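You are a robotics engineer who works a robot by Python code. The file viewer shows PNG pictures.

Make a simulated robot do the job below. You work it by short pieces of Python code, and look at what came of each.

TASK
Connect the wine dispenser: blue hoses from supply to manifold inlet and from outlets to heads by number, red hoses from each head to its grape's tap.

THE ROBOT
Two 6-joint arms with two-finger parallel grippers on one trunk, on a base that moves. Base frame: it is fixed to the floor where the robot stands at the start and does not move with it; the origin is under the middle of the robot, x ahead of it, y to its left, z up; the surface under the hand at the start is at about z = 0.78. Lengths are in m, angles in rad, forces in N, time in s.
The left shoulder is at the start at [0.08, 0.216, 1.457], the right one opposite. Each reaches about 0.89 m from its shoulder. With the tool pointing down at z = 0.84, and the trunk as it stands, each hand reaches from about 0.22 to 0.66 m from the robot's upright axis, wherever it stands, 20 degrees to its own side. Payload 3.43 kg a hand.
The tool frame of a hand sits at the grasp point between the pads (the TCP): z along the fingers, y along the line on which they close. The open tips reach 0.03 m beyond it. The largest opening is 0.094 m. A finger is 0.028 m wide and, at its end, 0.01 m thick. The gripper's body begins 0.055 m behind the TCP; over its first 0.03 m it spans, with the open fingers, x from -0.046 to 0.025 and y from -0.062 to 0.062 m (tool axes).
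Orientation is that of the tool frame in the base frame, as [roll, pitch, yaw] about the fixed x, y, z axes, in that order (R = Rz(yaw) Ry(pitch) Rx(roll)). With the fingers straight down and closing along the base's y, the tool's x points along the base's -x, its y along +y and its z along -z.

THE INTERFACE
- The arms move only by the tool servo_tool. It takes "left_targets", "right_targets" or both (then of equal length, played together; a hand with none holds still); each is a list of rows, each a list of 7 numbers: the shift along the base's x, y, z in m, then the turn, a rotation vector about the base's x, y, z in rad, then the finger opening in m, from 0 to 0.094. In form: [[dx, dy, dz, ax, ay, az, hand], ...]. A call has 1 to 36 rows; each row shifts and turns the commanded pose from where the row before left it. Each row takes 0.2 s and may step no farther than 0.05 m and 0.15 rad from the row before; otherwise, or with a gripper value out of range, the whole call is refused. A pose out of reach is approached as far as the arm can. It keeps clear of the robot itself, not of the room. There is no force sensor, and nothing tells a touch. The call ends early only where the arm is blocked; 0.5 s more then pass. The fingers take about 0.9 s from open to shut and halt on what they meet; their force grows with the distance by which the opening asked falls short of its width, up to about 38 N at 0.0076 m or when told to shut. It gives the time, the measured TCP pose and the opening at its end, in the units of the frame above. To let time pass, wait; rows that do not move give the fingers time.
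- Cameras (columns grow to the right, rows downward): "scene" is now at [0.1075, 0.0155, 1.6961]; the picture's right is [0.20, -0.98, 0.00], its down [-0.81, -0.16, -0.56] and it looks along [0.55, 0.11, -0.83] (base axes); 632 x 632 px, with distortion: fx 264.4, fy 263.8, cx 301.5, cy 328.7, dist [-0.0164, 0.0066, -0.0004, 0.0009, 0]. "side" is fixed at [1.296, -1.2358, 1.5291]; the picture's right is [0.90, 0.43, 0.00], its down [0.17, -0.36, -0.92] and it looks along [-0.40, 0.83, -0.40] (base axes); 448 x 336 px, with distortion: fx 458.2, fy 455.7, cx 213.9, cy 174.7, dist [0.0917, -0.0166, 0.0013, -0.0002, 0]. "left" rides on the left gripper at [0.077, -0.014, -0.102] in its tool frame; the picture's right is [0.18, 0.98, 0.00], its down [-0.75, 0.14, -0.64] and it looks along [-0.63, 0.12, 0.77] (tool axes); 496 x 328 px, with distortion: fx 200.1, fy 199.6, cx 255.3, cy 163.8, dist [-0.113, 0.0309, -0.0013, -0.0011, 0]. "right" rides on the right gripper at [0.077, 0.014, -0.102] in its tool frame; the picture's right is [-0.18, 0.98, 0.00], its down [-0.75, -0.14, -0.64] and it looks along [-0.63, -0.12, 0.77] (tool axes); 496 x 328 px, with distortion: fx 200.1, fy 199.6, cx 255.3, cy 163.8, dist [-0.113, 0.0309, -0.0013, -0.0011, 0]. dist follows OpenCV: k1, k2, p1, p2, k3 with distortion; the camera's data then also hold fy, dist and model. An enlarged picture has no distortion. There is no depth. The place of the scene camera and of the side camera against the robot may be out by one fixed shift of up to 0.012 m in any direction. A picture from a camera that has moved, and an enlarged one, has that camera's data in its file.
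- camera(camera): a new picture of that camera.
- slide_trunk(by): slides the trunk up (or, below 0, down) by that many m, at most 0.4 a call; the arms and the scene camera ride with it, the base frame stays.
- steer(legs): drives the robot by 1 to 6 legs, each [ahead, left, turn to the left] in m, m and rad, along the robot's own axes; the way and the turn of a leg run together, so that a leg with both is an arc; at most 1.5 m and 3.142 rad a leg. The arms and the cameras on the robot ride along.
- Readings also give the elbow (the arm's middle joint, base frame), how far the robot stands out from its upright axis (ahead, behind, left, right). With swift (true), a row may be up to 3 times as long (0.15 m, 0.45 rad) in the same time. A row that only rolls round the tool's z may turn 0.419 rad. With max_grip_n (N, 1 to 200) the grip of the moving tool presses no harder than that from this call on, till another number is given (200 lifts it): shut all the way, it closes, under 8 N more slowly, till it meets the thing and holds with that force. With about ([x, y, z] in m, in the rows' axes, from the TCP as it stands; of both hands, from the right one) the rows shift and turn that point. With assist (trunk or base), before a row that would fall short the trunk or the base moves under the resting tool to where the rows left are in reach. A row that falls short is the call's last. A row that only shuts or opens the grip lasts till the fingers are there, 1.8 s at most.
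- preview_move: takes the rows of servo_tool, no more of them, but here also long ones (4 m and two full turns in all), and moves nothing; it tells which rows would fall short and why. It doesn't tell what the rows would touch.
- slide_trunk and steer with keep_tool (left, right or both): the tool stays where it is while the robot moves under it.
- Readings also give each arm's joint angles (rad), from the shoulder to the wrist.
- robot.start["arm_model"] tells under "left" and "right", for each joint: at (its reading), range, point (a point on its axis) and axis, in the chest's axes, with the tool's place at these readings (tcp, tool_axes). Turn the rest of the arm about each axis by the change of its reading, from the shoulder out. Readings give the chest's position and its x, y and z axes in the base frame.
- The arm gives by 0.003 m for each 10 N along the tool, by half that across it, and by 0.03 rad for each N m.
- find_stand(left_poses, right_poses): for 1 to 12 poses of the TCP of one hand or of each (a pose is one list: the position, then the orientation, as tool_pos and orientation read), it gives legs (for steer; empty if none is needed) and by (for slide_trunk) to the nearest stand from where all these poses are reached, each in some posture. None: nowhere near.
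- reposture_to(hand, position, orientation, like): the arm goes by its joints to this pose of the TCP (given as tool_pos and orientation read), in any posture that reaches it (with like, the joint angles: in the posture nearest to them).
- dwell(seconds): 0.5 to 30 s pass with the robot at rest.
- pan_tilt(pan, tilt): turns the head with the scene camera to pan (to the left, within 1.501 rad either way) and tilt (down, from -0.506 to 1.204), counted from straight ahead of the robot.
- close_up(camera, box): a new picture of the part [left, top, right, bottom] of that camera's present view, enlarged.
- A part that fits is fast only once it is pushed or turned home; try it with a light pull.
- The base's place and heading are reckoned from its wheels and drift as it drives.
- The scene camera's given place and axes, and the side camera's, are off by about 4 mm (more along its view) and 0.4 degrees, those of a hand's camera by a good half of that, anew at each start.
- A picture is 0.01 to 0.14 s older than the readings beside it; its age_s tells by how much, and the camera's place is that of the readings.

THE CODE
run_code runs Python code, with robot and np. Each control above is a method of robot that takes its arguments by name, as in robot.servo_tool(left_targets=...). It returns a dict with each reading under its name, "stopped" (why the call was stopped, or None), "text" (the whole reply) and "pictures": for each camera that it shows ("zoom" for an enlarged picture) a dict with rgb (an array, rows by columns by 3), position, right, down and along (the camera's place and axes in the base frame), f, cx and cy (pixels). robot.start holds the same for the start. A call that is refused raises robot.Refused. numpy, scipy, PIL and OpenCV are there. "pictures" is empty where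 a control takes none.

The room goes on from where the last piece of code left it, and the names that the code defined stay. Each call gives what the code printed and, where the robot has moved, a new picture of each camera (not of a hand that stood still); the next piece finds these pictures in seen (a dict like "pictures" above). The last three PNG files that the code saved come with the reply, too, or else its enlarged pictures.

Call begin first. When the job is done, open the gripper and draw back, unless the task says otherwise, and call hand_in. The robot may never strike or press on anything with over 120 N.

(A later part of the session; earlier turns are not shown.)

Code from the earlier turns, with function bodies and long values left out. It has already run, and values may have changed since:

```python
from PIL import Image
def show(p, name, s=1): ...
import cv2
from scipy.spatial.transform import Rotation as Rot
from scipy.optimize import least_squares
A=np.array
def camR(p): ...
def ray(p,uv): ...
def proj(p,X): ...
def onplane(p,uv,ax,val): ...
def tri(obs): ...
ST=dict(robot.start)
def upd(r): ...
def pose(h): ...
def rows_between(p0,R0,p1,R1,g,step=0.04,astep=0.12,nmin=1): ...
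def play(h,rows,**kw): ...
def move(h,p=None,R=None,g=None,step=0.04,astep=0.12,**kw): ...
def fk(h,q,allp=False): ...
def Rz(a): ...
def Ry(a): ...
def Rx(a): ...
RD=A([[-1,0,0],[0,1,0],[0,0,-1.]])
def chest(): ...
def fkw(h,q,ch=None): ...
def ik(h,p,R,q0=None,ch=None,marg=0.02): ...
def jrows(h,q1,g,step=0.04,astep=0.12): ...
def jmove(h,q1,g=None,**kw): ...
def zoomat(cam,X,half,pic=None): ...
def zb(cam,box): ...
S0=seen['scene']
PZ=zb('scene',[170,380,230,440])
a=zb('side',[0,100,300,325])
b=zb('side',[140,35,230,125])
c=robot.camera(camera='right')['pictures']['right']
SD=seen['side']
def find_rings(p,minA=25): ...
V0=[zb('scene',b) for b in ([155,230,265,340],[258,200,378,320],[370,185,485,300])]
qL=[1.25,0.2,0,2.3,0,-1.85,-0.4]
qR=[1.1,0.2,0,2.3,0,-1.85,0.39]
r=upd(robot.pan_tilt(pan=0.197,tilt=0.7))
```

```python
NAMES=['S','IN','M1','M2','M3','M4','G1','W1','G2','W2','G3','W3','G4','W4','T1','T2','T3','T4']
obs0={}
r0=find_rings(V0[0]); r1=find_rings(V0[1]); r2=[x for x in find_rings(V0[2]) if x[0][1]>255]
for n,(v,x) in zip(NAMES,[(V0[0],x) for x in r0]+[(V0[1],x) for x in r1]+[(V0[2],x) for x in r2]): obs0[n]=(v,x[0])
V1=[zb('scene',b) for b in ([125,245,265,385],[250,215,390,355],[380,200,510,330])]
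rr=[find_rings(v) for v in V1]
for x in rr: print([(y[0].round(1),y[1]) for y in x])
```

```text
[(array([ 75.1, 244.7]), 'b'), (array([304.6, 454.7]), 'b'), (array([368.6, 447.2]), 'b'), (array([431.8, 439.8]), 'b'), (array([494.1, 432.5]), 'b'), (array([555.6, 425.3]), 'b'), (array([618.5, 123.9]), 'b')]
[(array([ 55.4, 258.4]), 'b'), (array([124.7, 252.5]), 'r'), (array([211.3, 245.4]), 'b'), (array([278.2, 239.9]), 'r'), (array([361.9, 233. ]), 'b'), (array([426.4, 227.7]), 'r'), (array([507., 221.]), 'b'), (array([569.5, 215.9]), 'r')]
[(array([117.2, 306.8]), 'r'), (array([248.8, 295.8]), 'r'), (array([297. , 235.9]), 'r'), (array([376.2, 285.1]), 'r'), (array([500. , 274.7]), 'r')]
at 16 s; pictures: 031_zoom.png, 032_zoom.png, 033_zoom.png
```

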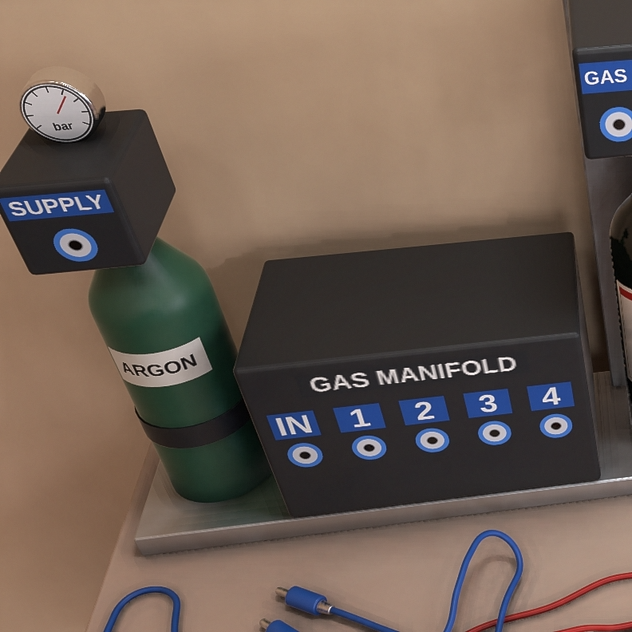

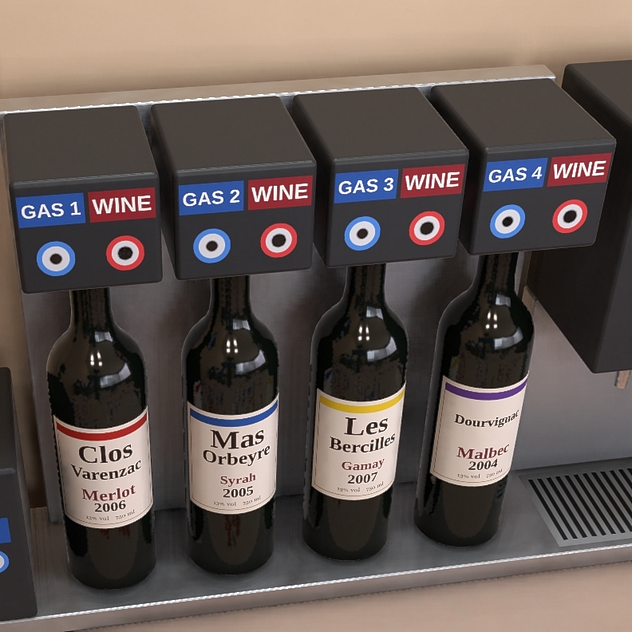

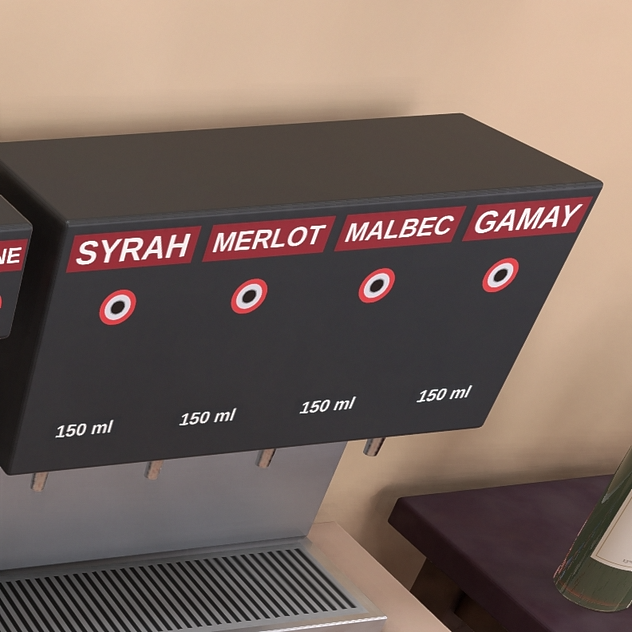

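```python
obs1={}
for n,(v,x) in zip(NAMES,[(V1[0],x) for x in rr[0][:6]]+[(V1[1],x) for x in rr[1]]+[(V1[2],x) for x in rr[2] if x[0][1]>255]): obs1[n]=(v,x[0])
P0={n:tri([obs0[n],obs1[n]]) for n in NAMES}
d=P0['G1'][0]-P0['W4'][0]; YAW=np.arctan2(-d[0],d[1]); print(YAW)
d=P0['T1'][0]-P0['T4'][0]; print(np.arctan2(-d[0],d[1]))
d=P0['IN'][0]-P0['M4'][0]; print(np.arctan2(-d[0],d[1]))
for n in NAMES: print(n,P0[n][0],Rz(-YAW)@P0[n][0],P0[n][1][0].round(4))
for uv in [(166,441),(509,379),(181,322),(440,290)]:
    print(uv,Rz(-YAW)@onplane(S0,uv,2,0.772))
S1=seen['scene']
print(Rz(-YAW)@tri([(S0,(166,441)),(S1,(98,524))])[0],Rz(-YAW)@tri([(S0,(509,379)),(S1,(576,429))])[0])
H1=zb('scene',[150,340,320,510]); show(H1,'a.png',1.6)
H2=zb('scene',[180,355,290,465]); show(H2,'b.png',1.6)
```

```text
0.3742098973203886
0.37419715387040375
0.3705546771209909
S [0.6443 0.5833 1.0575] [0.8129 0.3074 1.0575] 0.0
IN [0.6769 0.5018 0.86  ] [0.8135 0.2197 0.86  ] 0.0
M1 [0.6935 0.4586 0.8603] [0.8132 0.1733 0.8603] 0.0
M2 [0.7103 0.4155 0.8604] [0.813  0.1271 0.8604] 0.0
M3 [0.727  0.3724 0.8605] [0.8129 0.0809 0.8605] 0.0
M4 [0.7439 0.3294 0.8605] [0.8128 0.0347 0.8605] 0.0001
G1 [0.7704 0.2627 1.109 ] [ 0.8131 -0.0371  1.109 ] 0.0001
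W1 [0.7865 0.2216 1.109 ] [ 0.8131 -0.0812  1.109 ] 0.0001
G2 [0.8069 0.1693 1.109 ] [ 0.813  -0.1374  1.109 ] 0.0001
W2 [0.8233 0.1282 1.1088] [ 0.8132 -0.1816  1.1088] 0.0001
G3 [0.8433 0.0758 1.109 ] [ 0.8127 -0.2377  1.109 ] 0.0002
W3 [0.8596 0.0348 1.1089] [ 0.8128 -0.2818  1.1089] 0.0002
G4 [ 0.88   -0.0175  1.1088] [ 0.8127 -0.338   1.1088] 0.0001
W4 [ 0.8966 -0.0586  1.1085] [ 0.8131 -0.3823  1.1085] 0.0002
T1 [ 0.9302 -0.1453  1.1006] [ 0.8127 -0.4753  1.1006] 0.0002
T2 [ 0.9639 -0.2312  1.1005] [ 0.8127 -0.5676  1.1005] 0.0002
T3 [ 0.9975 -0.317   1.1004] [ 0.8126 -0.6597  1.1004] 0.0001
T4 [ 1.0314 -0.4028  1.1002] [ 0.8127 -0.752   1.1002] 0.0001
(166, 441) [0.3604 0.3835 0.772 ]
(509, 379) [ 0.3598 -0.8627  0.772 ]
(181, 322) [0.8491 0.3705 0.772 ]
(440, 290) [ 0.8253 -0.8156  0.772 ]
[0.3595 0.382  0.7754] [ 0.3607 -0.8574  0.7773]
at 16 s; pictures: a.png, b.png
```

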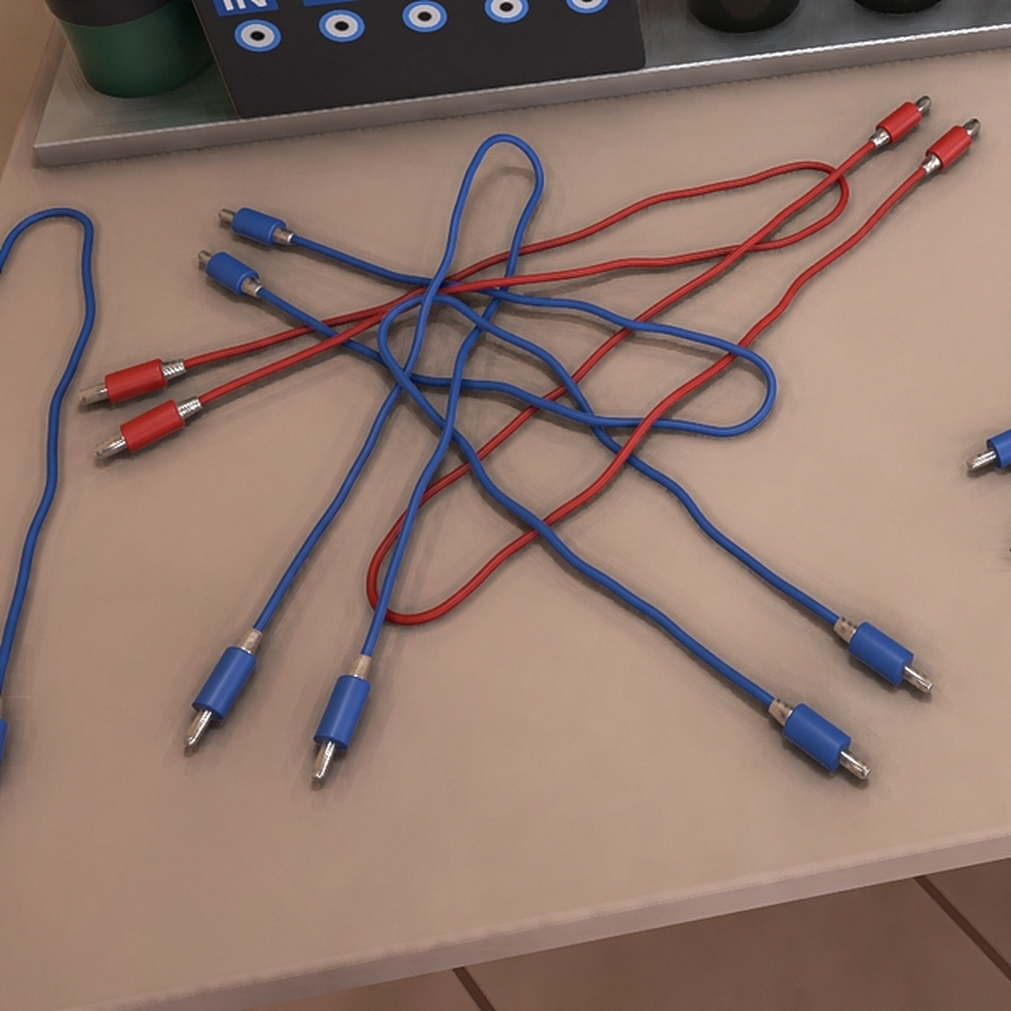

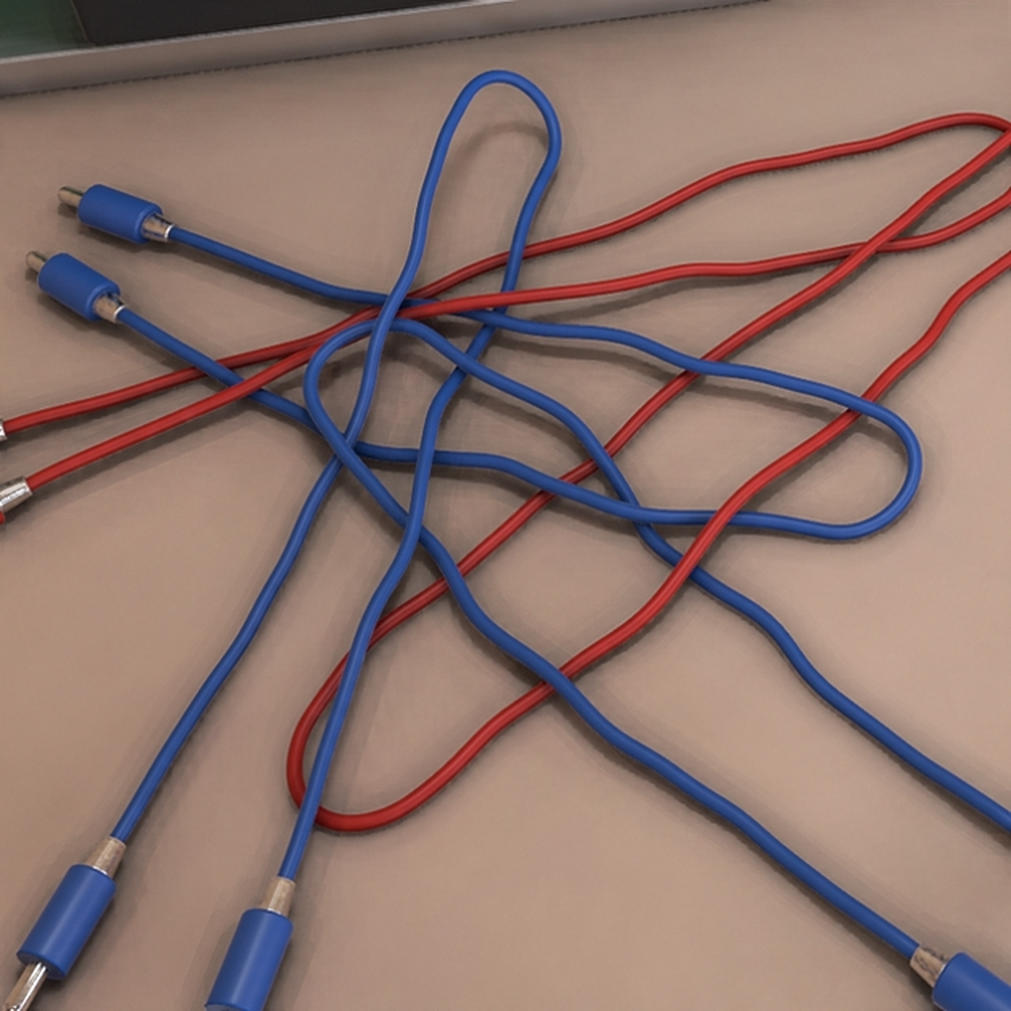

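```python
r=upd(robot.slide_trunk(by=0.25))
r=upd(robot.steer(legs=[[0,0,0.375],[0.0,-0.2,0],[0.06,0,0]])); 
r=upd(robot.pan_tilt(pan=0.0,tilt=0.85)); print(r['text'])
```

```text
clock: 25.0
left_tool_pos: [0.116, 0.5141, 1.1749]
left_orientation: [2.856, 0.59, -2.019]
left_gripper_width: 0.0941
left_joint angles: [1.248, 0.204, 0.0, 2.292, -0.002, -1.848, -0.398]
left_elbow: [0.1272, 0.1706, 1.1097]
right_tool_pos: [0.6125, -0.6496, 1.1796]
right_orientation: [2.864, 0.595, 1.918]
right_gripper_width: 0.094
right_joint angles: [1.101, 0.206, 0.0, 2.307, -0.005, -1.862, 0.389]
right_elbow: [0.3647, -0.4181, 1.1073]
trunk travel left (down, up): [-0.786, 0.054]
robot x, y, heading: [0.1354, -0.1685, 0.356]
stands out: [0.347, 0.412, 0.704, 0.654]
chest position: [0.1324, -0.1703, 1.4562]
chest axes: [[0.9372, 0.3489, -0.0003], [-0.3489, 0.9372, 0.0001], [0.0003, 0.0, 1.0]]
head pan, tilt: [0.002, 0.852]
at 25 s; pictures: scene, right, left, side
```

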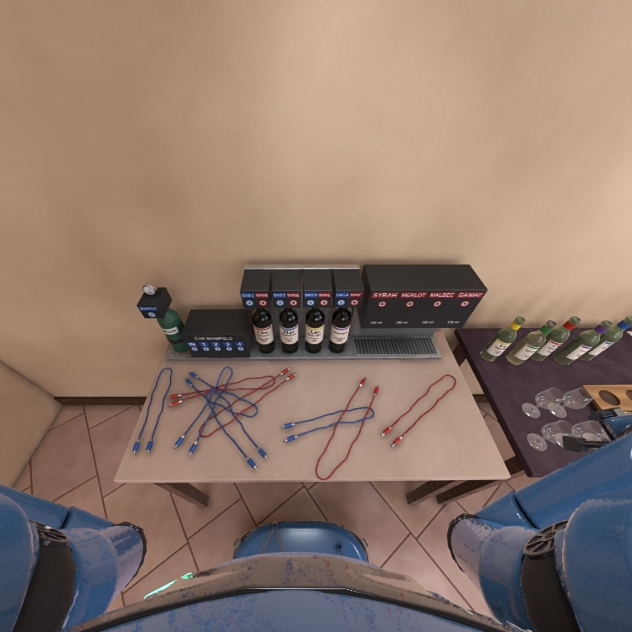

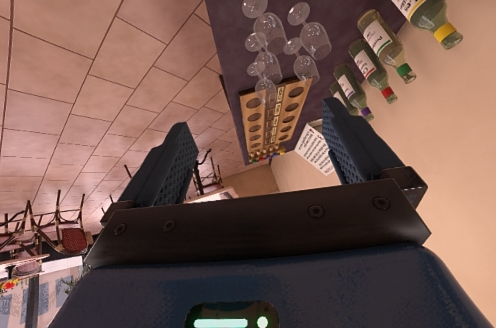

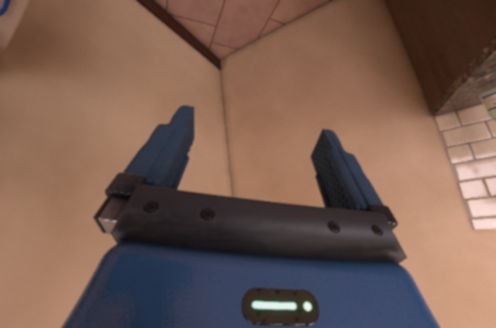

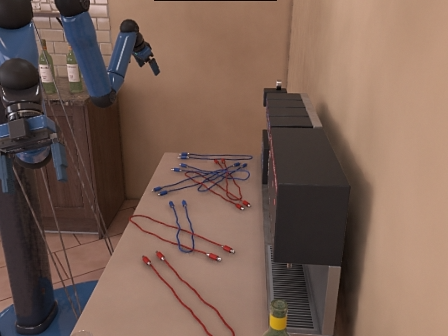

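```python
PM={n:Rz(-YAW)@P0[n][0] for n in NAMES}
def ring_obs(v,P,tol=25):
    out={}
    R_=find_rings(v)
    for n in P:
        uv=proj(v,P[n])
        c=[(np.linalg.norm(x[0]-uv),x[0]) for x in R_]
        if c:
            dd,x=min(c,key=lambda t:t[0])
            if dd<tol: out[n]=x
    return out
V2=[zb('scene',b) for b in ([135,260,255,380],[240,250,365,375],[365,240,490,365])]
PB={n:P0[n][0] for n in NAMES}
ob=[(v,n,x) for v in V2 for n,x in ring_obs(v,PB,30).items()]
print(len(ob))
def f(x): return np.concatenate([proj(v,Rz(x[0])@PM[n]+[x[1],x[2],x[3]])-uv for v,n,uv in ob])
s=least_squares(f,[YAW,0,0,0],loss='soft_l1'); print(s.x,np.abs(s.fun).max(),s.fun.std())
```

```text
19
[ 0.3661  0.0039 -0.0025 -0.0002] 0.3274686662781505 0.09596758050357625
at 25 s; pictures: 040_zoom.png, 041_zoom.png, 042_zoom.png
```

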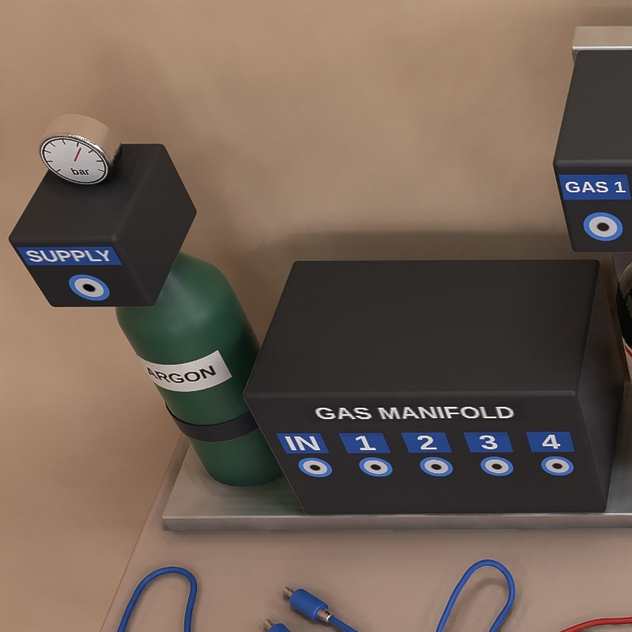

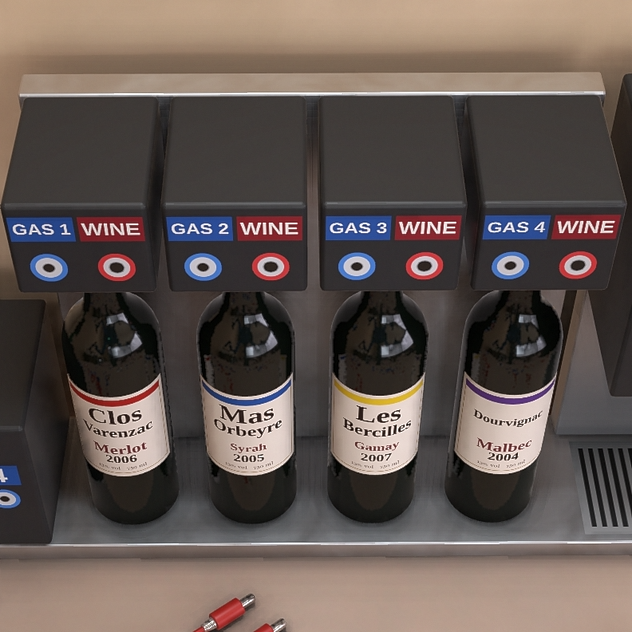

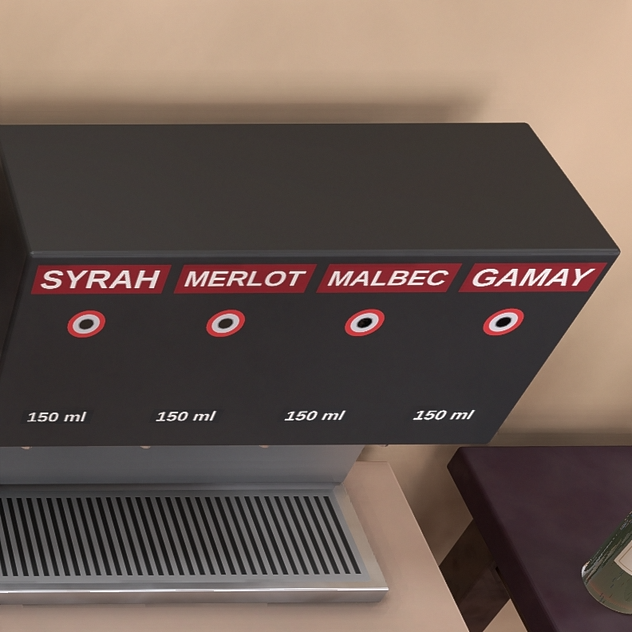

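```python
TY=0.3661; TR=Rz(TY); TT=A([0.0039,-0.0025,-0.0002])
def b2t(p): return TR.T@(A(p,float)-TT)
def t2b(p): return TR@A(p,float)+TT
def pose(h): return b2t(ST[h+'_tool_pos']), TR.T@Rot.from_euler('xyz',ST[h+'_orientation']).as_matrix()
def chest():
    C=A(ST['chest axes'],float).T; u,s,vt=np.linalg.svd(C); return b2t(ST['chest position']),TR.T@(u@vt)
def rows_b(rows): return [[*map(float,TR@A(r[:3])),*map(float,TR@A(r[3:6])),float(r[6])] for r in rows]
def play(h,rows,**kw):
    r=None; rows=rows_b(rows)
    for i in range(0,len(rows),36):
        r=upd(robot.servo_tool(**{h+'_targets':rows[i:i+36]},**kw))
        if r.get('stopped') or 'out of reach' in r['text']:
            print('!!',[l for l in r['text'].split('\n') if 'reach' in l or 'block' in l or 'stop' in l]); break
    return r
def tp(p,name=None):
    q=dict(p); q['position']=b2t(p['position'])
    for k in('right','down','along'): q[k]=TR.T@A(p[k])
    q['cam']=name
    return q
def cam(name): return tp(robot.camera(camera=name)['pictures'][name],name)
def zb(name,box): return tp(robot.close_up(camera=name,box=[int(round(b)) for b in box])['pictures']['zoom'],name)
def zoomat(name,X,half,pic=None):
    p=pic or cam(name)
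    u,v=proj(p,X); H,W=p['rgb'].shape[:2]
    hx=half; hy=half*H/W
    u=np.clip(u,hx,W-hx); v=np.clip(v,hy,H-hy)
    return zb(name,[u-hx,v-hy,u+hx,v+hy])
def Rt(yaw=0,th=np.radians(25)): return Rz(yaw)@Ry(-th)@RD
def goto(h,p,R,g=None,q0=None,dry=False,**kw):
    q,e=ik(h,A(p,float),R,q0)
    if e>0.002: print('IK fail',h,e,q); return None
    if dry: return q
    jmove(h,q,g,**kw); return move(h,A(p,float),R)
print(chest(),pose('left')[0],pose('right')[0])
QN={'left':[0,0.3,0,1.7,0,-1.5,0],'right':[0,0.3,0,1.7,0,-1.5,0]}
for n in NAMES:
    for h in('left','right'):
        q,e=ik(h,PM[n]+[-0.025,0,0.022],Rt(),QN[h]); 
        if e<0.002: print(n,h,q.round(2))
q=goto('left',[0.62,0.08,1.08],Rt(0,0.6),dry=True); print(q, jrows('left',q,0.09)[1][::3])
```

```text
(array([ 0.0599, -0.2027,  1.4564]), array([[ 1.    ,  0.0097,  0.0003],
       [-0.0097,  1.    , -0.0001],
       [-0.0003,  0.0001,  1.    ]])) [0.2896 0.4422 1.1751] [ 0.3366 -0.8221  1.1798]
S left [ 0.5   0.93  0.    0.74  0.21 -1.29 -0.51]
M3 left [ 0.13  0.87  0.    0.22  0.09 -0.65 -0.18]
M4 left [ 0.05  0.78  0.    0.39  0.03 -0.74 -0.06]
G1 left [-0.08  0.7   0.    1.34 -0.04 -1.61  0.08]
W1 left [-0.16  0.72  0.    1.31 -0.07 -1.6   0.15]
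W1 right [-0.55  1.08  0.    0.59 -0.23 -1.3   0.56]
G2 left [-0.25  0.76  0.    1.25 -0.11 -1.58  0.24]
G2 right [-0.47  0.94  0.    0.89 -0.19 -1.44  0.45]
W2 left [-0.32  0.8   0.    1.17 -0.14 -1.55  0.31]
W2 right [-0.41  0.86  0.    1.04 -0.17 -1.49  0.38]
G3 left [-0.41  0.87  0.    1.03 -0.17 -1.5   0.4 ]
G3 right [-0.32  0.79  0.    1.17 -0.13 -1.55  0.29]
W3 left [-0.47  0.94  0.    0.88 -0.2  -1.43  0.47]
W3 right [-0.25  0.76  0.    1.24 -0.1  -1.57  0.22]
G4 left [-0.55  1.11  0.    0.55 -0.24 -1.29  0.58]
G4 right [-0.15  0.72  0.    1.3  -0.06 -1.59  0.13]
W4 right [-0.07  0.71  0.    1.33 -0.03 -1.6   0.06]
T1 right [ 0.09  0.71  0.    1.31  0.04 -1.58 -0.09]
T2 right [ 0.25  0.76  0.    1.21  0.11 -1.55 -0.24]
T3 right [ 0.39  0.86  0.    1.02  0.17 -1.47 -0.39]
T4 right [ 0.52  1.06  0.    0.61  0.22 -1.3  -0.55]
[ 0.1947  0.1335  0.      2.0307  0.1042 -1.5721 -0.1531] [[0.2895 0.4414 1.1772]
 [0.3902 0.4024 1.1579]
 [0.4797 0.3387 1.1376]
 [0.5517 0.254  1.1166]
 [0.6013 0.1531 1.0948]]
at 25 s; pictures: none, as the robot has not moved
```

```python
goto('left',[0.62,0.08,1.1],Rt(0,0.6))
r=upd(robot.slide_trunk(by=-0.10))
move('left',A([0.70,0.12,0.95]),Rt(0,0.45))
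p=cam('left'); z=zb('left',[124,0,372,164]); show(z,'a.png',2); print(z['rgb'].shape)
print(ring_obs(z,PM,40),[proj(z,PM[n]) for n in NAMES[1:6]])
```

```text
(324, 496, 3)
{'M1': array([311.6933, 286.1896]), 'M2': array([251.0654, 276.5951]), 'M3': array([188.36  , 266.9353])} [array([372.3821, 292.2143]), array([315.3636, 283.0006]), array([255.9775, 273.2971]), array([194.0962, 263.2327]), array([129.4989, 252.7338])]
at 32 s; pictures: scene, right, left, side, a.png
```

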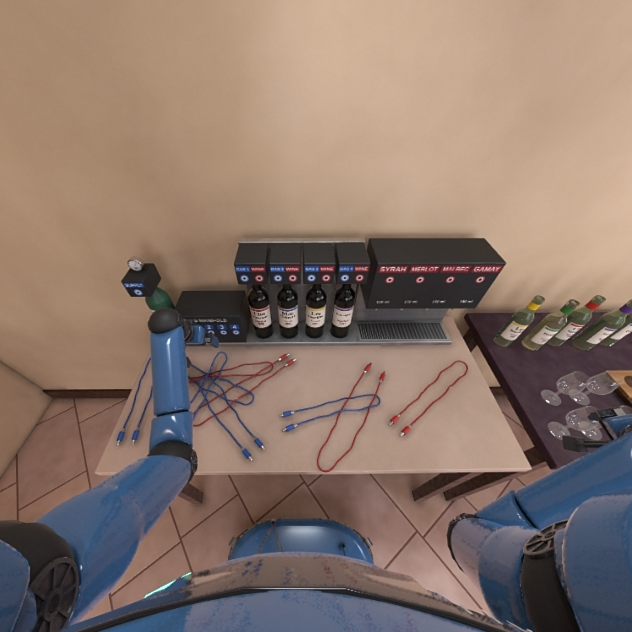

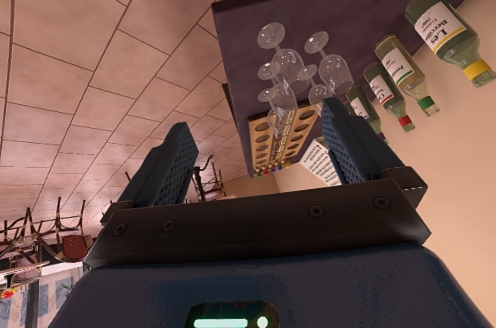

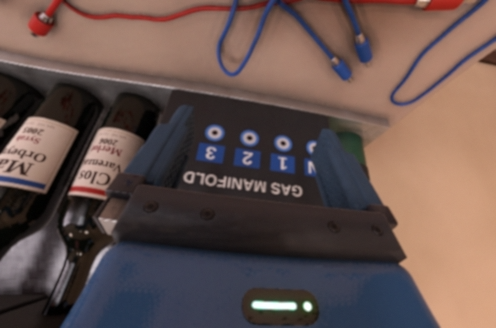

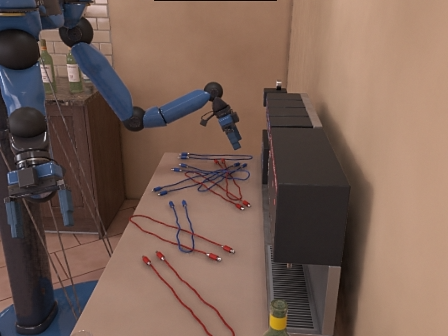

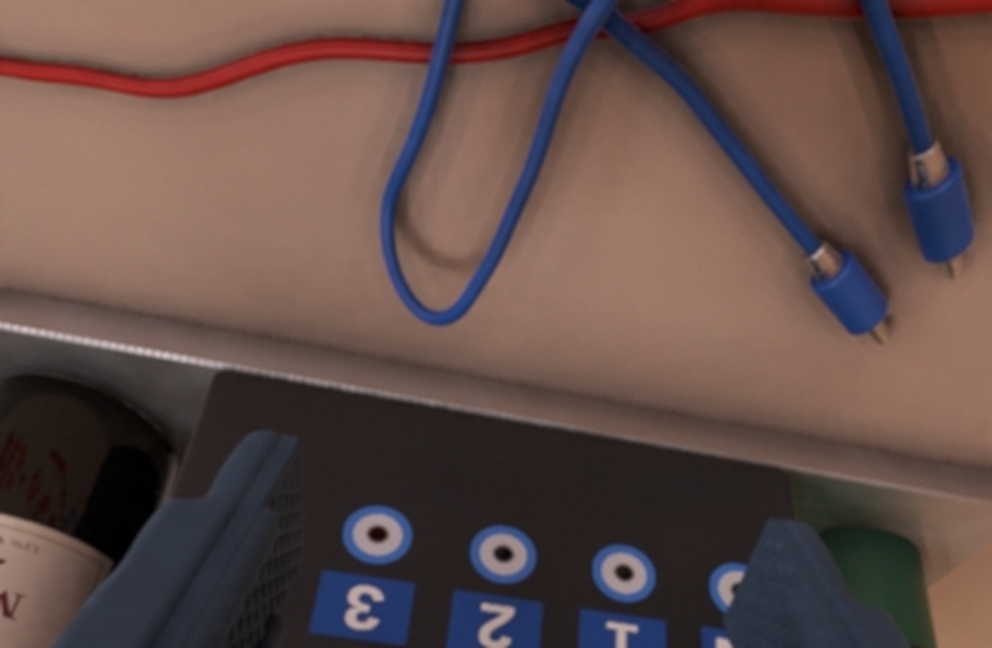

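```python
CAL=[]
def grab_cal(h,P=PM):
    p=cam(h); got={}
    vis=[]
    for n in P:
        Xc=(P[n]-p['position'])@camR(p)
        if Xc[2]<0.05 or np.linalg.norm(Xc[:2])/Xc[2]>1.3 or np.linalg.norm(Xc)>0.45: continue
        uv=proj(p,P[n])
        if 15<uv[0]<480 and 10<uv[1]<195: vis.append(n)
    for n in vis:
        if n in got: continue
        z=zoomat(h,P[n],62,p)
        for m,x in ring_obs(z,{k:P[k] for k in vis},35).items():
            if m not in got: got[m]=1; CAL.append((h,{k:v for k,v in z.items() if k!='rgb'},m,x,pose(h)))
    return list(got)
def look_pose(h,X,dist,yaw,th,roll):
    # pose such that X lies along the hand camera's between-finger sight line
    R=Rt(yaw,th)@Rz(roll)
    c=A([0.077,0.014 if h=='right' else -0.014,-0.102]); d=A([0,0,0.03])-c; d/=np.linalg.norm(d)
    return A(X)-R@(c+d*dist),R
print(grab_cal('left'))
L=[('M2',0.27,0.4,0.45,0),('M2',0.27,-0.4,0.45,0),('M2',0.30,0,0.9,0.9),('M2',0.30,0,0.9,-0.9),('M2',0.29,0,1.1,1.6),('M2',0.29,0,1.1,-1.6),('M2',0.22,0,0.45,0),('G1',0.27,0,0.6,0),('G2',0.25,-0.3,0.9,0.8),('G1',0.25,0,1.0,-0.8),('S',0.25,0,0.5,0)]
for n,d,y,t,ro in L:
    p,R=look_pose('left',PM[n],d,y,t,ro); print(n,p,goto('left',p,R,dry=True))
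```

```text
['M1', 'M2', 'M3']
M2 [0.7165 0.0748 0.9522] [ 0.0643  0.4443  0.      1.5423 -0.1476 -1.5605  0.3149]
M2 [0.7082 0.1599 0.9522] [ 0.3675  0.5099  0.      1.4341  0.304  -1.6052 -0.6949]
M2 [0.6558 0.1764 0.9134] [ 0.4412  0.1022  0.      1.7221  0.3976 -1.0091 -1.3988]
M2 [0.6689 0.0612 0.9298] [ 0.1399  0.0569  0.      1.8293  0.1218 -0.9941  0.7522]
M2 [0.6768 0.196  0.9179] [ 0.4871  0.1158  0.      1.6112  0.6219 -0.7797 -2.3018]
M2 [0.6881 0.059  0.9401] [ 0.1351  0.0378  0.      1.7754  0.1693 -0.7238  1.4156]
M2 [0.745  0.121  0.9244] [ 0.2162  0.5164  0.      1.3343  0.0907 -1.41   -0.201 ]
IK fail left 0.00982113540831279 [-0.1299  0.644   0.      1.9804 -0.0891 -1.9871  0.0762]
G1 [ 0.6913 -0.0477  1.1835] None
G2 [ 0.7131 -0.0765  1.1479] [-0.0904  0.4699  0.      2.0108  0.1564 -1.5905 -0.922 ]
G1 [ 0.7032 -0.0779  1.147 ] [-0.2192  0.3938  0.      2.0722 -0.1928 -1.48    0.9431]
S [0.7162 0.2986 1.1335] [ 0.5487  0.8244  0.      1.455   0.2577 -1.8328 -0.4152]
at 32 s; pictures: 051_zoom.png, 052_zoom.png, 053_zoom.png
```

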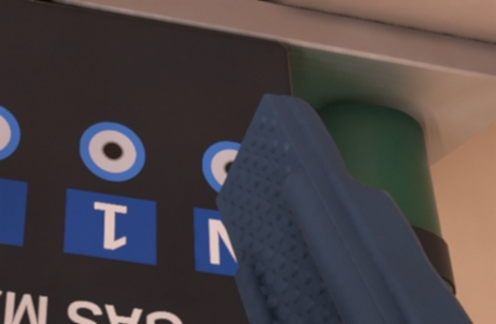

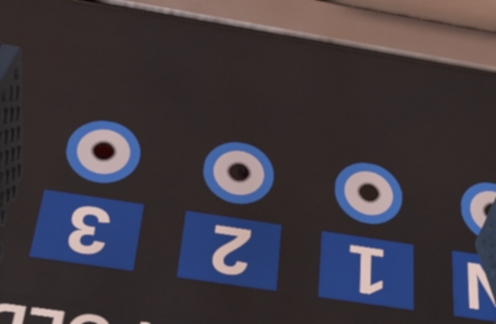

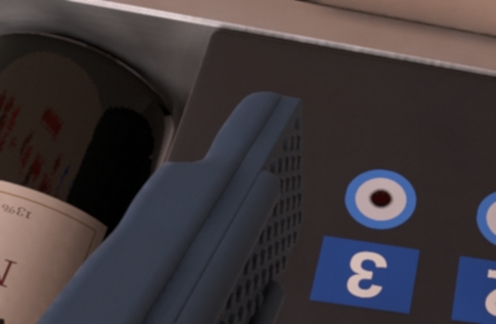

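```python
for i in [0,1,6,2,4,3,5,9,8,10]:
    n,d,y,t,ro=L[i]
    p,R=look_pose('left',PM[n],d,y,t,ro)
    if goto('left',p,R) is None: continue
    print(i,grab_cal('left'))
def corr(p,tool,x):
    # apply a hand-eye correction x (tool axes: shift, rotvec)
    tp_,tR=tool; q=dict(p)
    dR=tR@Rot.from_rotvec(x[3:6]).as_matrix()@tR.T
    q['position']=p['position']+tR@x[:3]
    for k in('right','down','along'): q[k]=dR@p[k]
    return q
def fitcal(CAL):
    def f(x):
        out=[]
        for h,z,m,uv,tool in CAL:
            q=corr(z,tool,x[4:10] if h=='left' else x[10:16])
            X=Rz(x[3])@(PM[m]-[0.813,-0.2,1])+[0.813,-0.2,1]+x[:3]
            o,v=ray(q,uv); e=(X-o)-v*((X-o)@v); out.append(e*1000)
        return np.r_[np.concatenate(out),x[3]/0.01*0.3,x[4:7]/0.002*0.3,x[7:10]/0.004*0.3,x[10:13]/0.002*0.3,x[13:16]/0.004*0.3]
    s=least_squares(f,np.zeros(16),loss='soft_l1',f_scale=0.5,x_scale=0.001); return s
s=fitcal(CAL); print(s.x*1000); print(s.fun[:-13].reshape(-1,3).std(0), np.abs(s.fun[:-13]).max())
show(cam('scene'),'a.png')
```

```text
0 ['IN', 'M1', 'M2', 'M3']
1 ['M1', 'M2', 'M3']
6 ['M1', 'M2', 'M3', 'M4']
2 ['S', 'IN', 'M1', 'M2', 'M3', 'M4']
4 ['IN', 'M1', 'M2', 'M3', 'M4']
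3 ['IN', 'M1', 'M2', 'M3', 'M4']
5 ['IN', 'M1', 'M2', 'M3', 'M4']
9 ['M3', 'M4', 'G1', 'W1', 'G2', 'W2']
8 ['G1', 'W1', 'G2', 'W2', 'G3', 'W3', 'G4']
10 ['S', 'IN', 'M1', 'M2']
[-2.3469 -4.6994  3.4244  0.4573  2.2345 -1.837   0.2732 -1.7762 -3.3525  2.5493  0.      0.      0.      0.      0.      0.    ]
[0.531  0.7959 0.7058] 1.7406374244452323
at 62 s; pictures: scene, left, side, a.png
```

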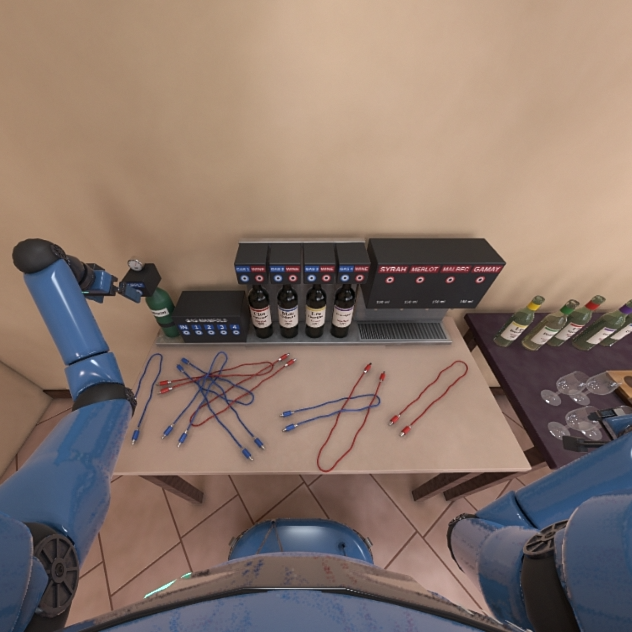

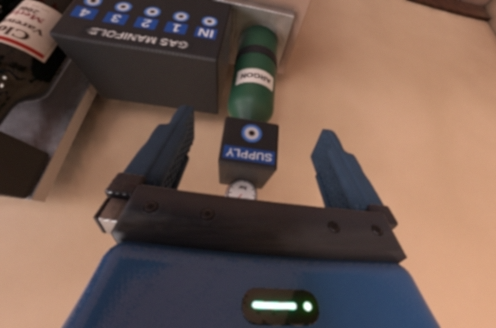

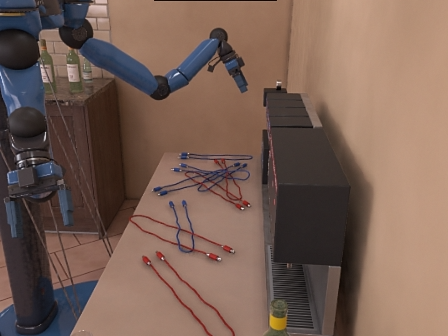

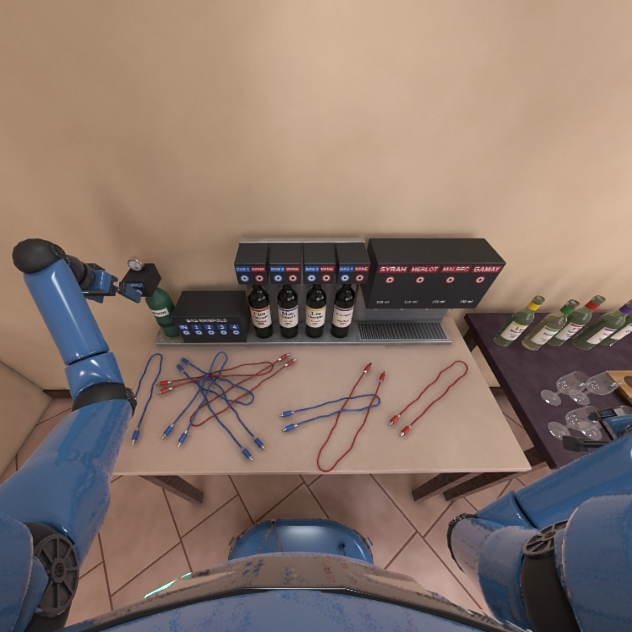

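```python
PARK={'left':[1.25,0.2,0,2.2,0,-1.85,-0.4],'right':[1.1,0.2,0,2.2,0,-1.85,0.39]}
move('left',A([0.62,0.3,1.13]),Rt(0,0.8))
jmove('left',PARK['left'])
r=upd(robot.slide_trunk(by=0.10))
L=[('T3',0.28,0,0.5,0),('T3',0.27,-0.4,0.5,0),('T2',0.30,0,0.9,0.9),('T2',0.29,0,1.1,1.6),('T2',0.24,0,0.45,0),('T1',0.30,0,0.9,-0.9),('T1',0.29,0,1.1,-1.6),('W4',0.27,0.4,0.6,0),('W3',0.22,0,0.45,0),('W2',0.28,0,0.45,0)]
for n,d,y,t,ro in L:
    p,R=look_pose('right',PM[n],d,y,t,ro)
    if goto('right',p,R) is None: continue
    print(n,p,grab_cal('right'))
s=fitcal(CAL); print(s.x*1000); print(s.fun[:-13].reshape(-1,3).std(0), np.abs(s.fun[:-13]).max())
show(cam('scene'),'a.png')
```

```text
move err left [ 0.0011 -0.0025  0.0014] 0.007786638909842554 clock: 62.8
left_tool_pos: [0.4774, 0.4976, 1.1312]
left_orientation: [3.132, 0.804, -2.782]
left_gripper_width: 0.0941
left_joint angles: [0.716, 0.49, 0.0, 1.958, 0.49, -1.752, -0.44]
left_elbow: [0.2254, 0.238, 1.0538]
right_tool_pos: [0.612, -0.65, 1.0791]
right_orientation: [2.863, 0.596, 1.917
T3 [ 0.6903 -0.6482  1.1918] ['W4', 'T1', 'T3']
T3 [ 0.712  -0.6056  1.1867] ['T1', 'T3', 'T4']
T2 [ 0.6686 -0.5017  1.1699] ['T1', 'T2', 'T3']
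T2 [ 0.6878 -0.4995  1.1803] ['T1', 'T2', 'T3']
T2 [ 0.7282 -0.5597  1.1757] ['W4', 'T2', 'T4']
T1 [ 0.6556 -0.5246  1.1536] ['G4', 'W4', 'T1', 'T2']
T1 [ 0.6766 -0.5442  1.1582] ['W4', 'T1', 'T2']
W4 [ 0.6968 -0.42    1.183 ] ['G2', 'G4', 'W4']
W3 [ 0.7448 -0.2758  1.1729] ['W1', 'G2', 'G3', 'W3', 'G4']
W2 [ 0.6956 -0.1701  1.2062] ['G2', 'W2', 'G3', 'G4', 'W4', 'T1']
[-2.654  -4.117   3.8885  1.6154  2.1389 -1.3937 -0.1246 -2.1089 -3.1068  3.8851 -7.2558 -1.0577  5.6755  7.3212  1.073  -5.071 ]
[0.4978 0.8847 0.7675] 2.7318685435658017
at 94 s; pictures: scene, right, left, side, a.png
```

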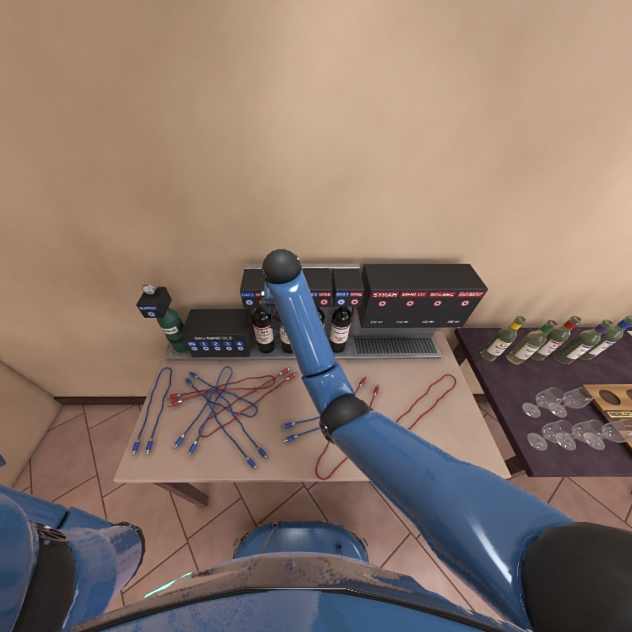

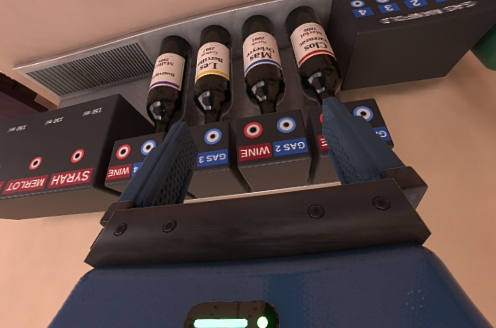

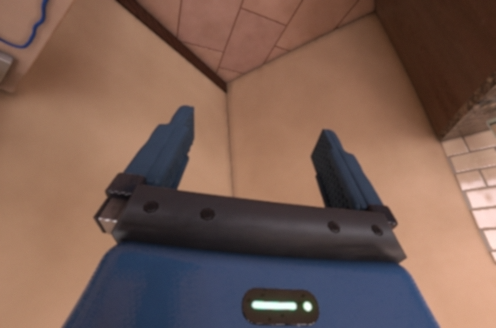

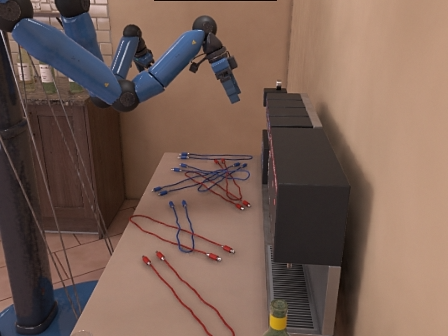

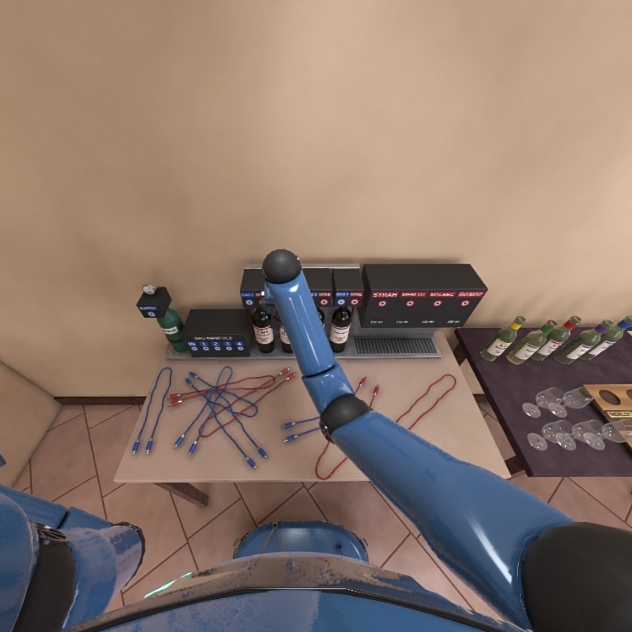

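```python
XC=s.x.copy()
def sc_corr(X): return Rz(XC[3])@(A(X)-[0.813,-0.2,1])+[0.813,-0.2,1]+XC[:3]
PORT={n:sc_corr(PM[n]) for n in NAMES}
SIDE_C=np.zeros(6)
def tp(p,name=None):
    q=dict(p); q['position']=b2t(p['position'])
    for k in('right','down','along'): q[k]=TR.T@A(p[k])
    q['cam']=name
    if name=='scene':
        q['position']=sc_corr(q['position'])
        for k in('right','down','along'): q[k]=Rz(XC[3])@q[k]
    elif name in('left','right'):
        q=corr(q,pose(name),XC[4:10] if name=='left' else XC[10:16]); q['tool']=pose(name)
    elif name=='side':
        q=corr(q,(None,np.eye(3)),SIDE_C)
    return q
def score(p,col):
    im=p['rgb'].astype(np.float32)+4
    R_,G_,B_=im[...,0],im[...,1],im[...,2]
    return (B_-G_)/(B_+G_) if col=='b' else (R_-G_)/(R_+G_)
TH={'b':0.17,'r':0.36}
def axis(yaw,pitch): return A([np.cos(yaw)*np.cos(pitch),np.sin(yaw)*np.cos(pitch),np.sin(pitch)])
def circ(c,a,r,n=48):
    e1=np.cross(a,[0,0,1.]); e1/=np.linalg.norm(e1); e2=np.cross(a,e1); t=np.linspace(0,2*np.pi,n,endpoint=False)
    return c+r*(np.outer(np.cos(t),e1)+np.outer(np.sin(t),e2))
DIM=dict(r=0.009,hl=0.015,pin=0.018)
def sil(p,c,a,r,hl): return proj(p,np.vstack([circ(c+a*hl,a,r),circ(c-a*hl,a,r)]))
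def body_mask(p,col,X):
    m=(cv2.GaussianBlur(score(p,col),(0,0),0.8)>TH[col]).astype(np.uint8)
    d=np.linalg.norm(A(X)-p['position']); k=max(3,int(0.0085*p['f']/d)|1)
    mo=cv2.morphologyEx(m,cv2.MORPH_OPEN,cv2.getStructuringElement(cv2.MORPH_ELLIPSE,(k,k)))
    mo=cv2.dilate(mo,np.ones((max(3,k//3|1),)*2,np.uint8))&m
    n,lab,st,ce=cv2.connectedComponentsWithStats(mo)
    uv=proj(p,X)
    i=1+np.argmin(np.linalg.norm(ce[1:]-uv,axis=1)); return (lab==i).astype(np.uint8),ce[i]
ANG=np.linspace(0,2*np.pi,36,endpoint=False); DIRS=np.stack([np.cos(ANG),np.sin(ANG)],1)
def fit_plug(pics,col,c0,yaw0,zfix=None,free_dim=False,pitch_w=3):
    sup=[]
    for p in pics:
        m,ce=body_mask(p,col,c0); ys,xs=np.nonzero(m); sup.append((np.stack([xs,ys],1)@DIRS.T).max(0)+0.3)
    def f(x):
        r,hl=(x[5],x[6]) if free_dim else (DIM['r'],DIM['hl'])
        out=[((sil(p,x[:3],axis(x[3],x[4]),r,hl)@DIRS.T).max(0)-s_)*np.linalg.norm(x[:3]-p['position'])/p['f']*1000 for p,s_ in zip(pics,sup)]
        out.append([x[4]*pitch_w,(x[2]-zfix)*3e4 if zfix else 0,(x[5]-0.009)*1,(x[6]-0.015)*1])
        return np.concatenate(out)
    s=least_squares(f,[*c0,yaw0,0,0.009,0.015],loss='soft_l1',f_scale=0.5,x_scale=[1e-3]*3+[.05,.05,1e-3,1e-3])
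    return s.x,s.fun[:-4].std()
def draw_plug(p,c,a,s=1,im=None):
    im=p['rgb'].copy() if im is None else im
    for cc in (c+a*DIM['hl'],c-a*DIM['hl']):
        cv2.polylines(im,[(proj(p,circ(cc,a,DIM['r']))*16).astype(np.int32)],True,(0,255,0),1,cv2.LINE_AA,4)
    u=proj(p,c+a*(DIM['hl']+DIM['pin'])); cv2.drawMarker(im,(int(round(u[0])),int(round(u[1]))),(255,255,0),cv2.MARKER_CROSS,9,1)
    return im
def save(im,name,s=1):
    I=Image.fromarray(im)
    if s!=1:I=I.resize((int(I.width*s),int(I.height*s)),Image.LANCZOS)
    I.save(name)
move('right',A([0.6,-0.4,1.2]),Rt(0,0.8)); jmove('right',PARK['right'])
sc=cam('scene')
F1=onplane(sc,(136,446),2,0.789);F2=onplane(sc,(150,445),2,0.789); print(F1,F2)
zF=zoomat('scene',(F1+F2)/2,30,sc)
for F in (F1,F2): print(fit_plug([zF],'b',F,np.pi,0.789,True))
for yaw in (np.pi,):
  for F in (F1,F2):
    for q7 in(2.5,-2.5):
        print(ik('left',F+[0,0,0.025],Rt(yaw),[1,0.5,0,0.8,0,-1.8,q7]))
show(zF,'a.png')
```

```text
[0.4588 0.3439 0.789 ] [0.462 0.298 0.789]
(array([0.4576, 0.3437, 0.789 , 3.252 , 0.0559, 0.007 , 0.0125]), np.float64(0.2272865098897646))
(array([0.4604, 0.2997, 0.789 , 3.2445, 0.0606, 0.0071, 0.0125]), np.float64(0.18272663827210422))
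(array([ 0.6953,  0.7522,  0.    ,  0.218 , -0.2788, -1.3066,  2.5728]), np.float64(0.005658649439636618))
(array([ 0.5361,  0.7572,  0.    ,  0.0549, -0.5835, -1.1426, -2.982 ]), np.float64(0.11089513149359469))
(array([ 0.6189,  0.5618,  0.    ,  0.5774, -0.2448, -1.5065,  2.5937]), np.float64(7.871969082487097e-12))
(array([ 0.4635,  0.7511,  0.    ,  0.0549, -0.5061, -1.2044, -2.982 ]), np.float64(0.10156354304664043))
at 100 s; pictures: scene, right, side, a.png
```

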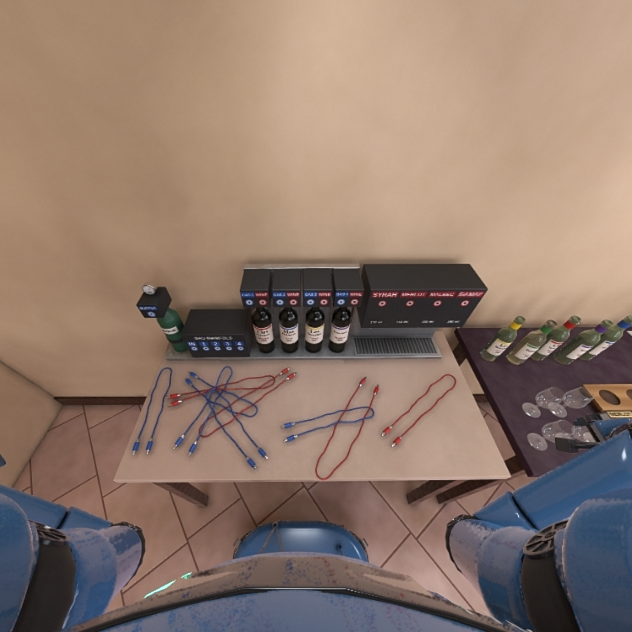

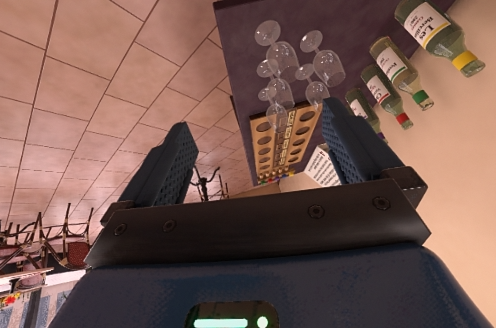

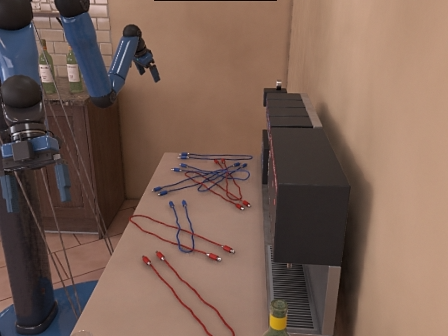

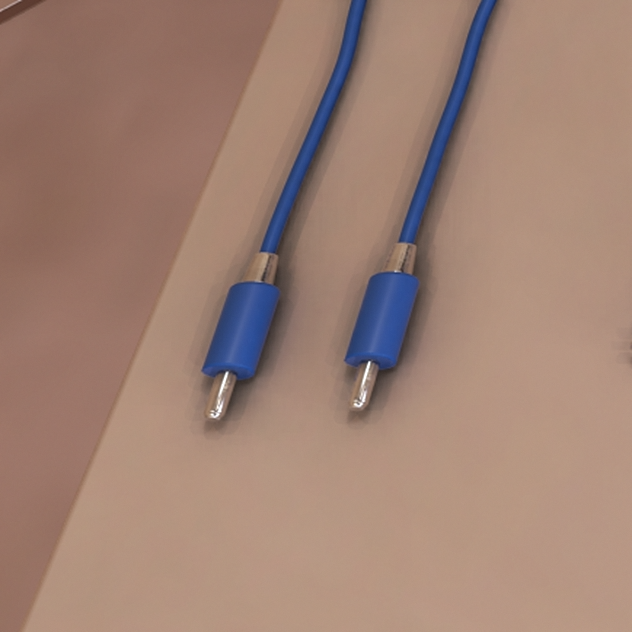

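```python
r=upd(robot.slide_trunk(by=-0.04))
c=A([0.4604,0.2997,0.788]); yaw=3.2445
q=goto('left',c+[0.02,0,0.09],Rt(yaw,0.3),q0=[0.6,0.5,0,0.8,0,-1.6,2.6],dry=True); print(q)
rows,P=jrows('left',q,0.05); print(len(rows),P[::4])
goto('left',c+[0.02,0,0.09],Rt(yaw,0.3),g=0.06,q0=q)
zl=zoomat('left',c+[0,0.02,0],80); show(zl,'a.png',2)
x,e=fit_plug([zl,zF],'b',c,yaw,None,True); print(x,e)
x,e=fit_plug([zl,zF],'b',A([0.4576,0.3437,0.789]),yaw,None,True); print(x,e)
```

```text
[ 0.6417  0.405   0.      1.2045 -0.1568 -1.8674  2.5861]
22 [[0.2884 0.4465 1.1028]
 [0.3361 0.442  1.0567]
 [0.3807 0.4256 1.0118]
 [0.4197 0.3988 0.969 ]
 [0.451  0.3635 0.9294]
 [0.4731 0.322  0.894 ]]
[0.4669 0.3131 0.7686 3.5072 0.4717 0.01   0.0099] 17.837547948682857
[ 0.4587  0.3448  0.7862  2.9928 -0.9208 -0.0005  0.0188] 4.56674193797383
at 106 s; pictures: scene, right, left, side, a.png
```

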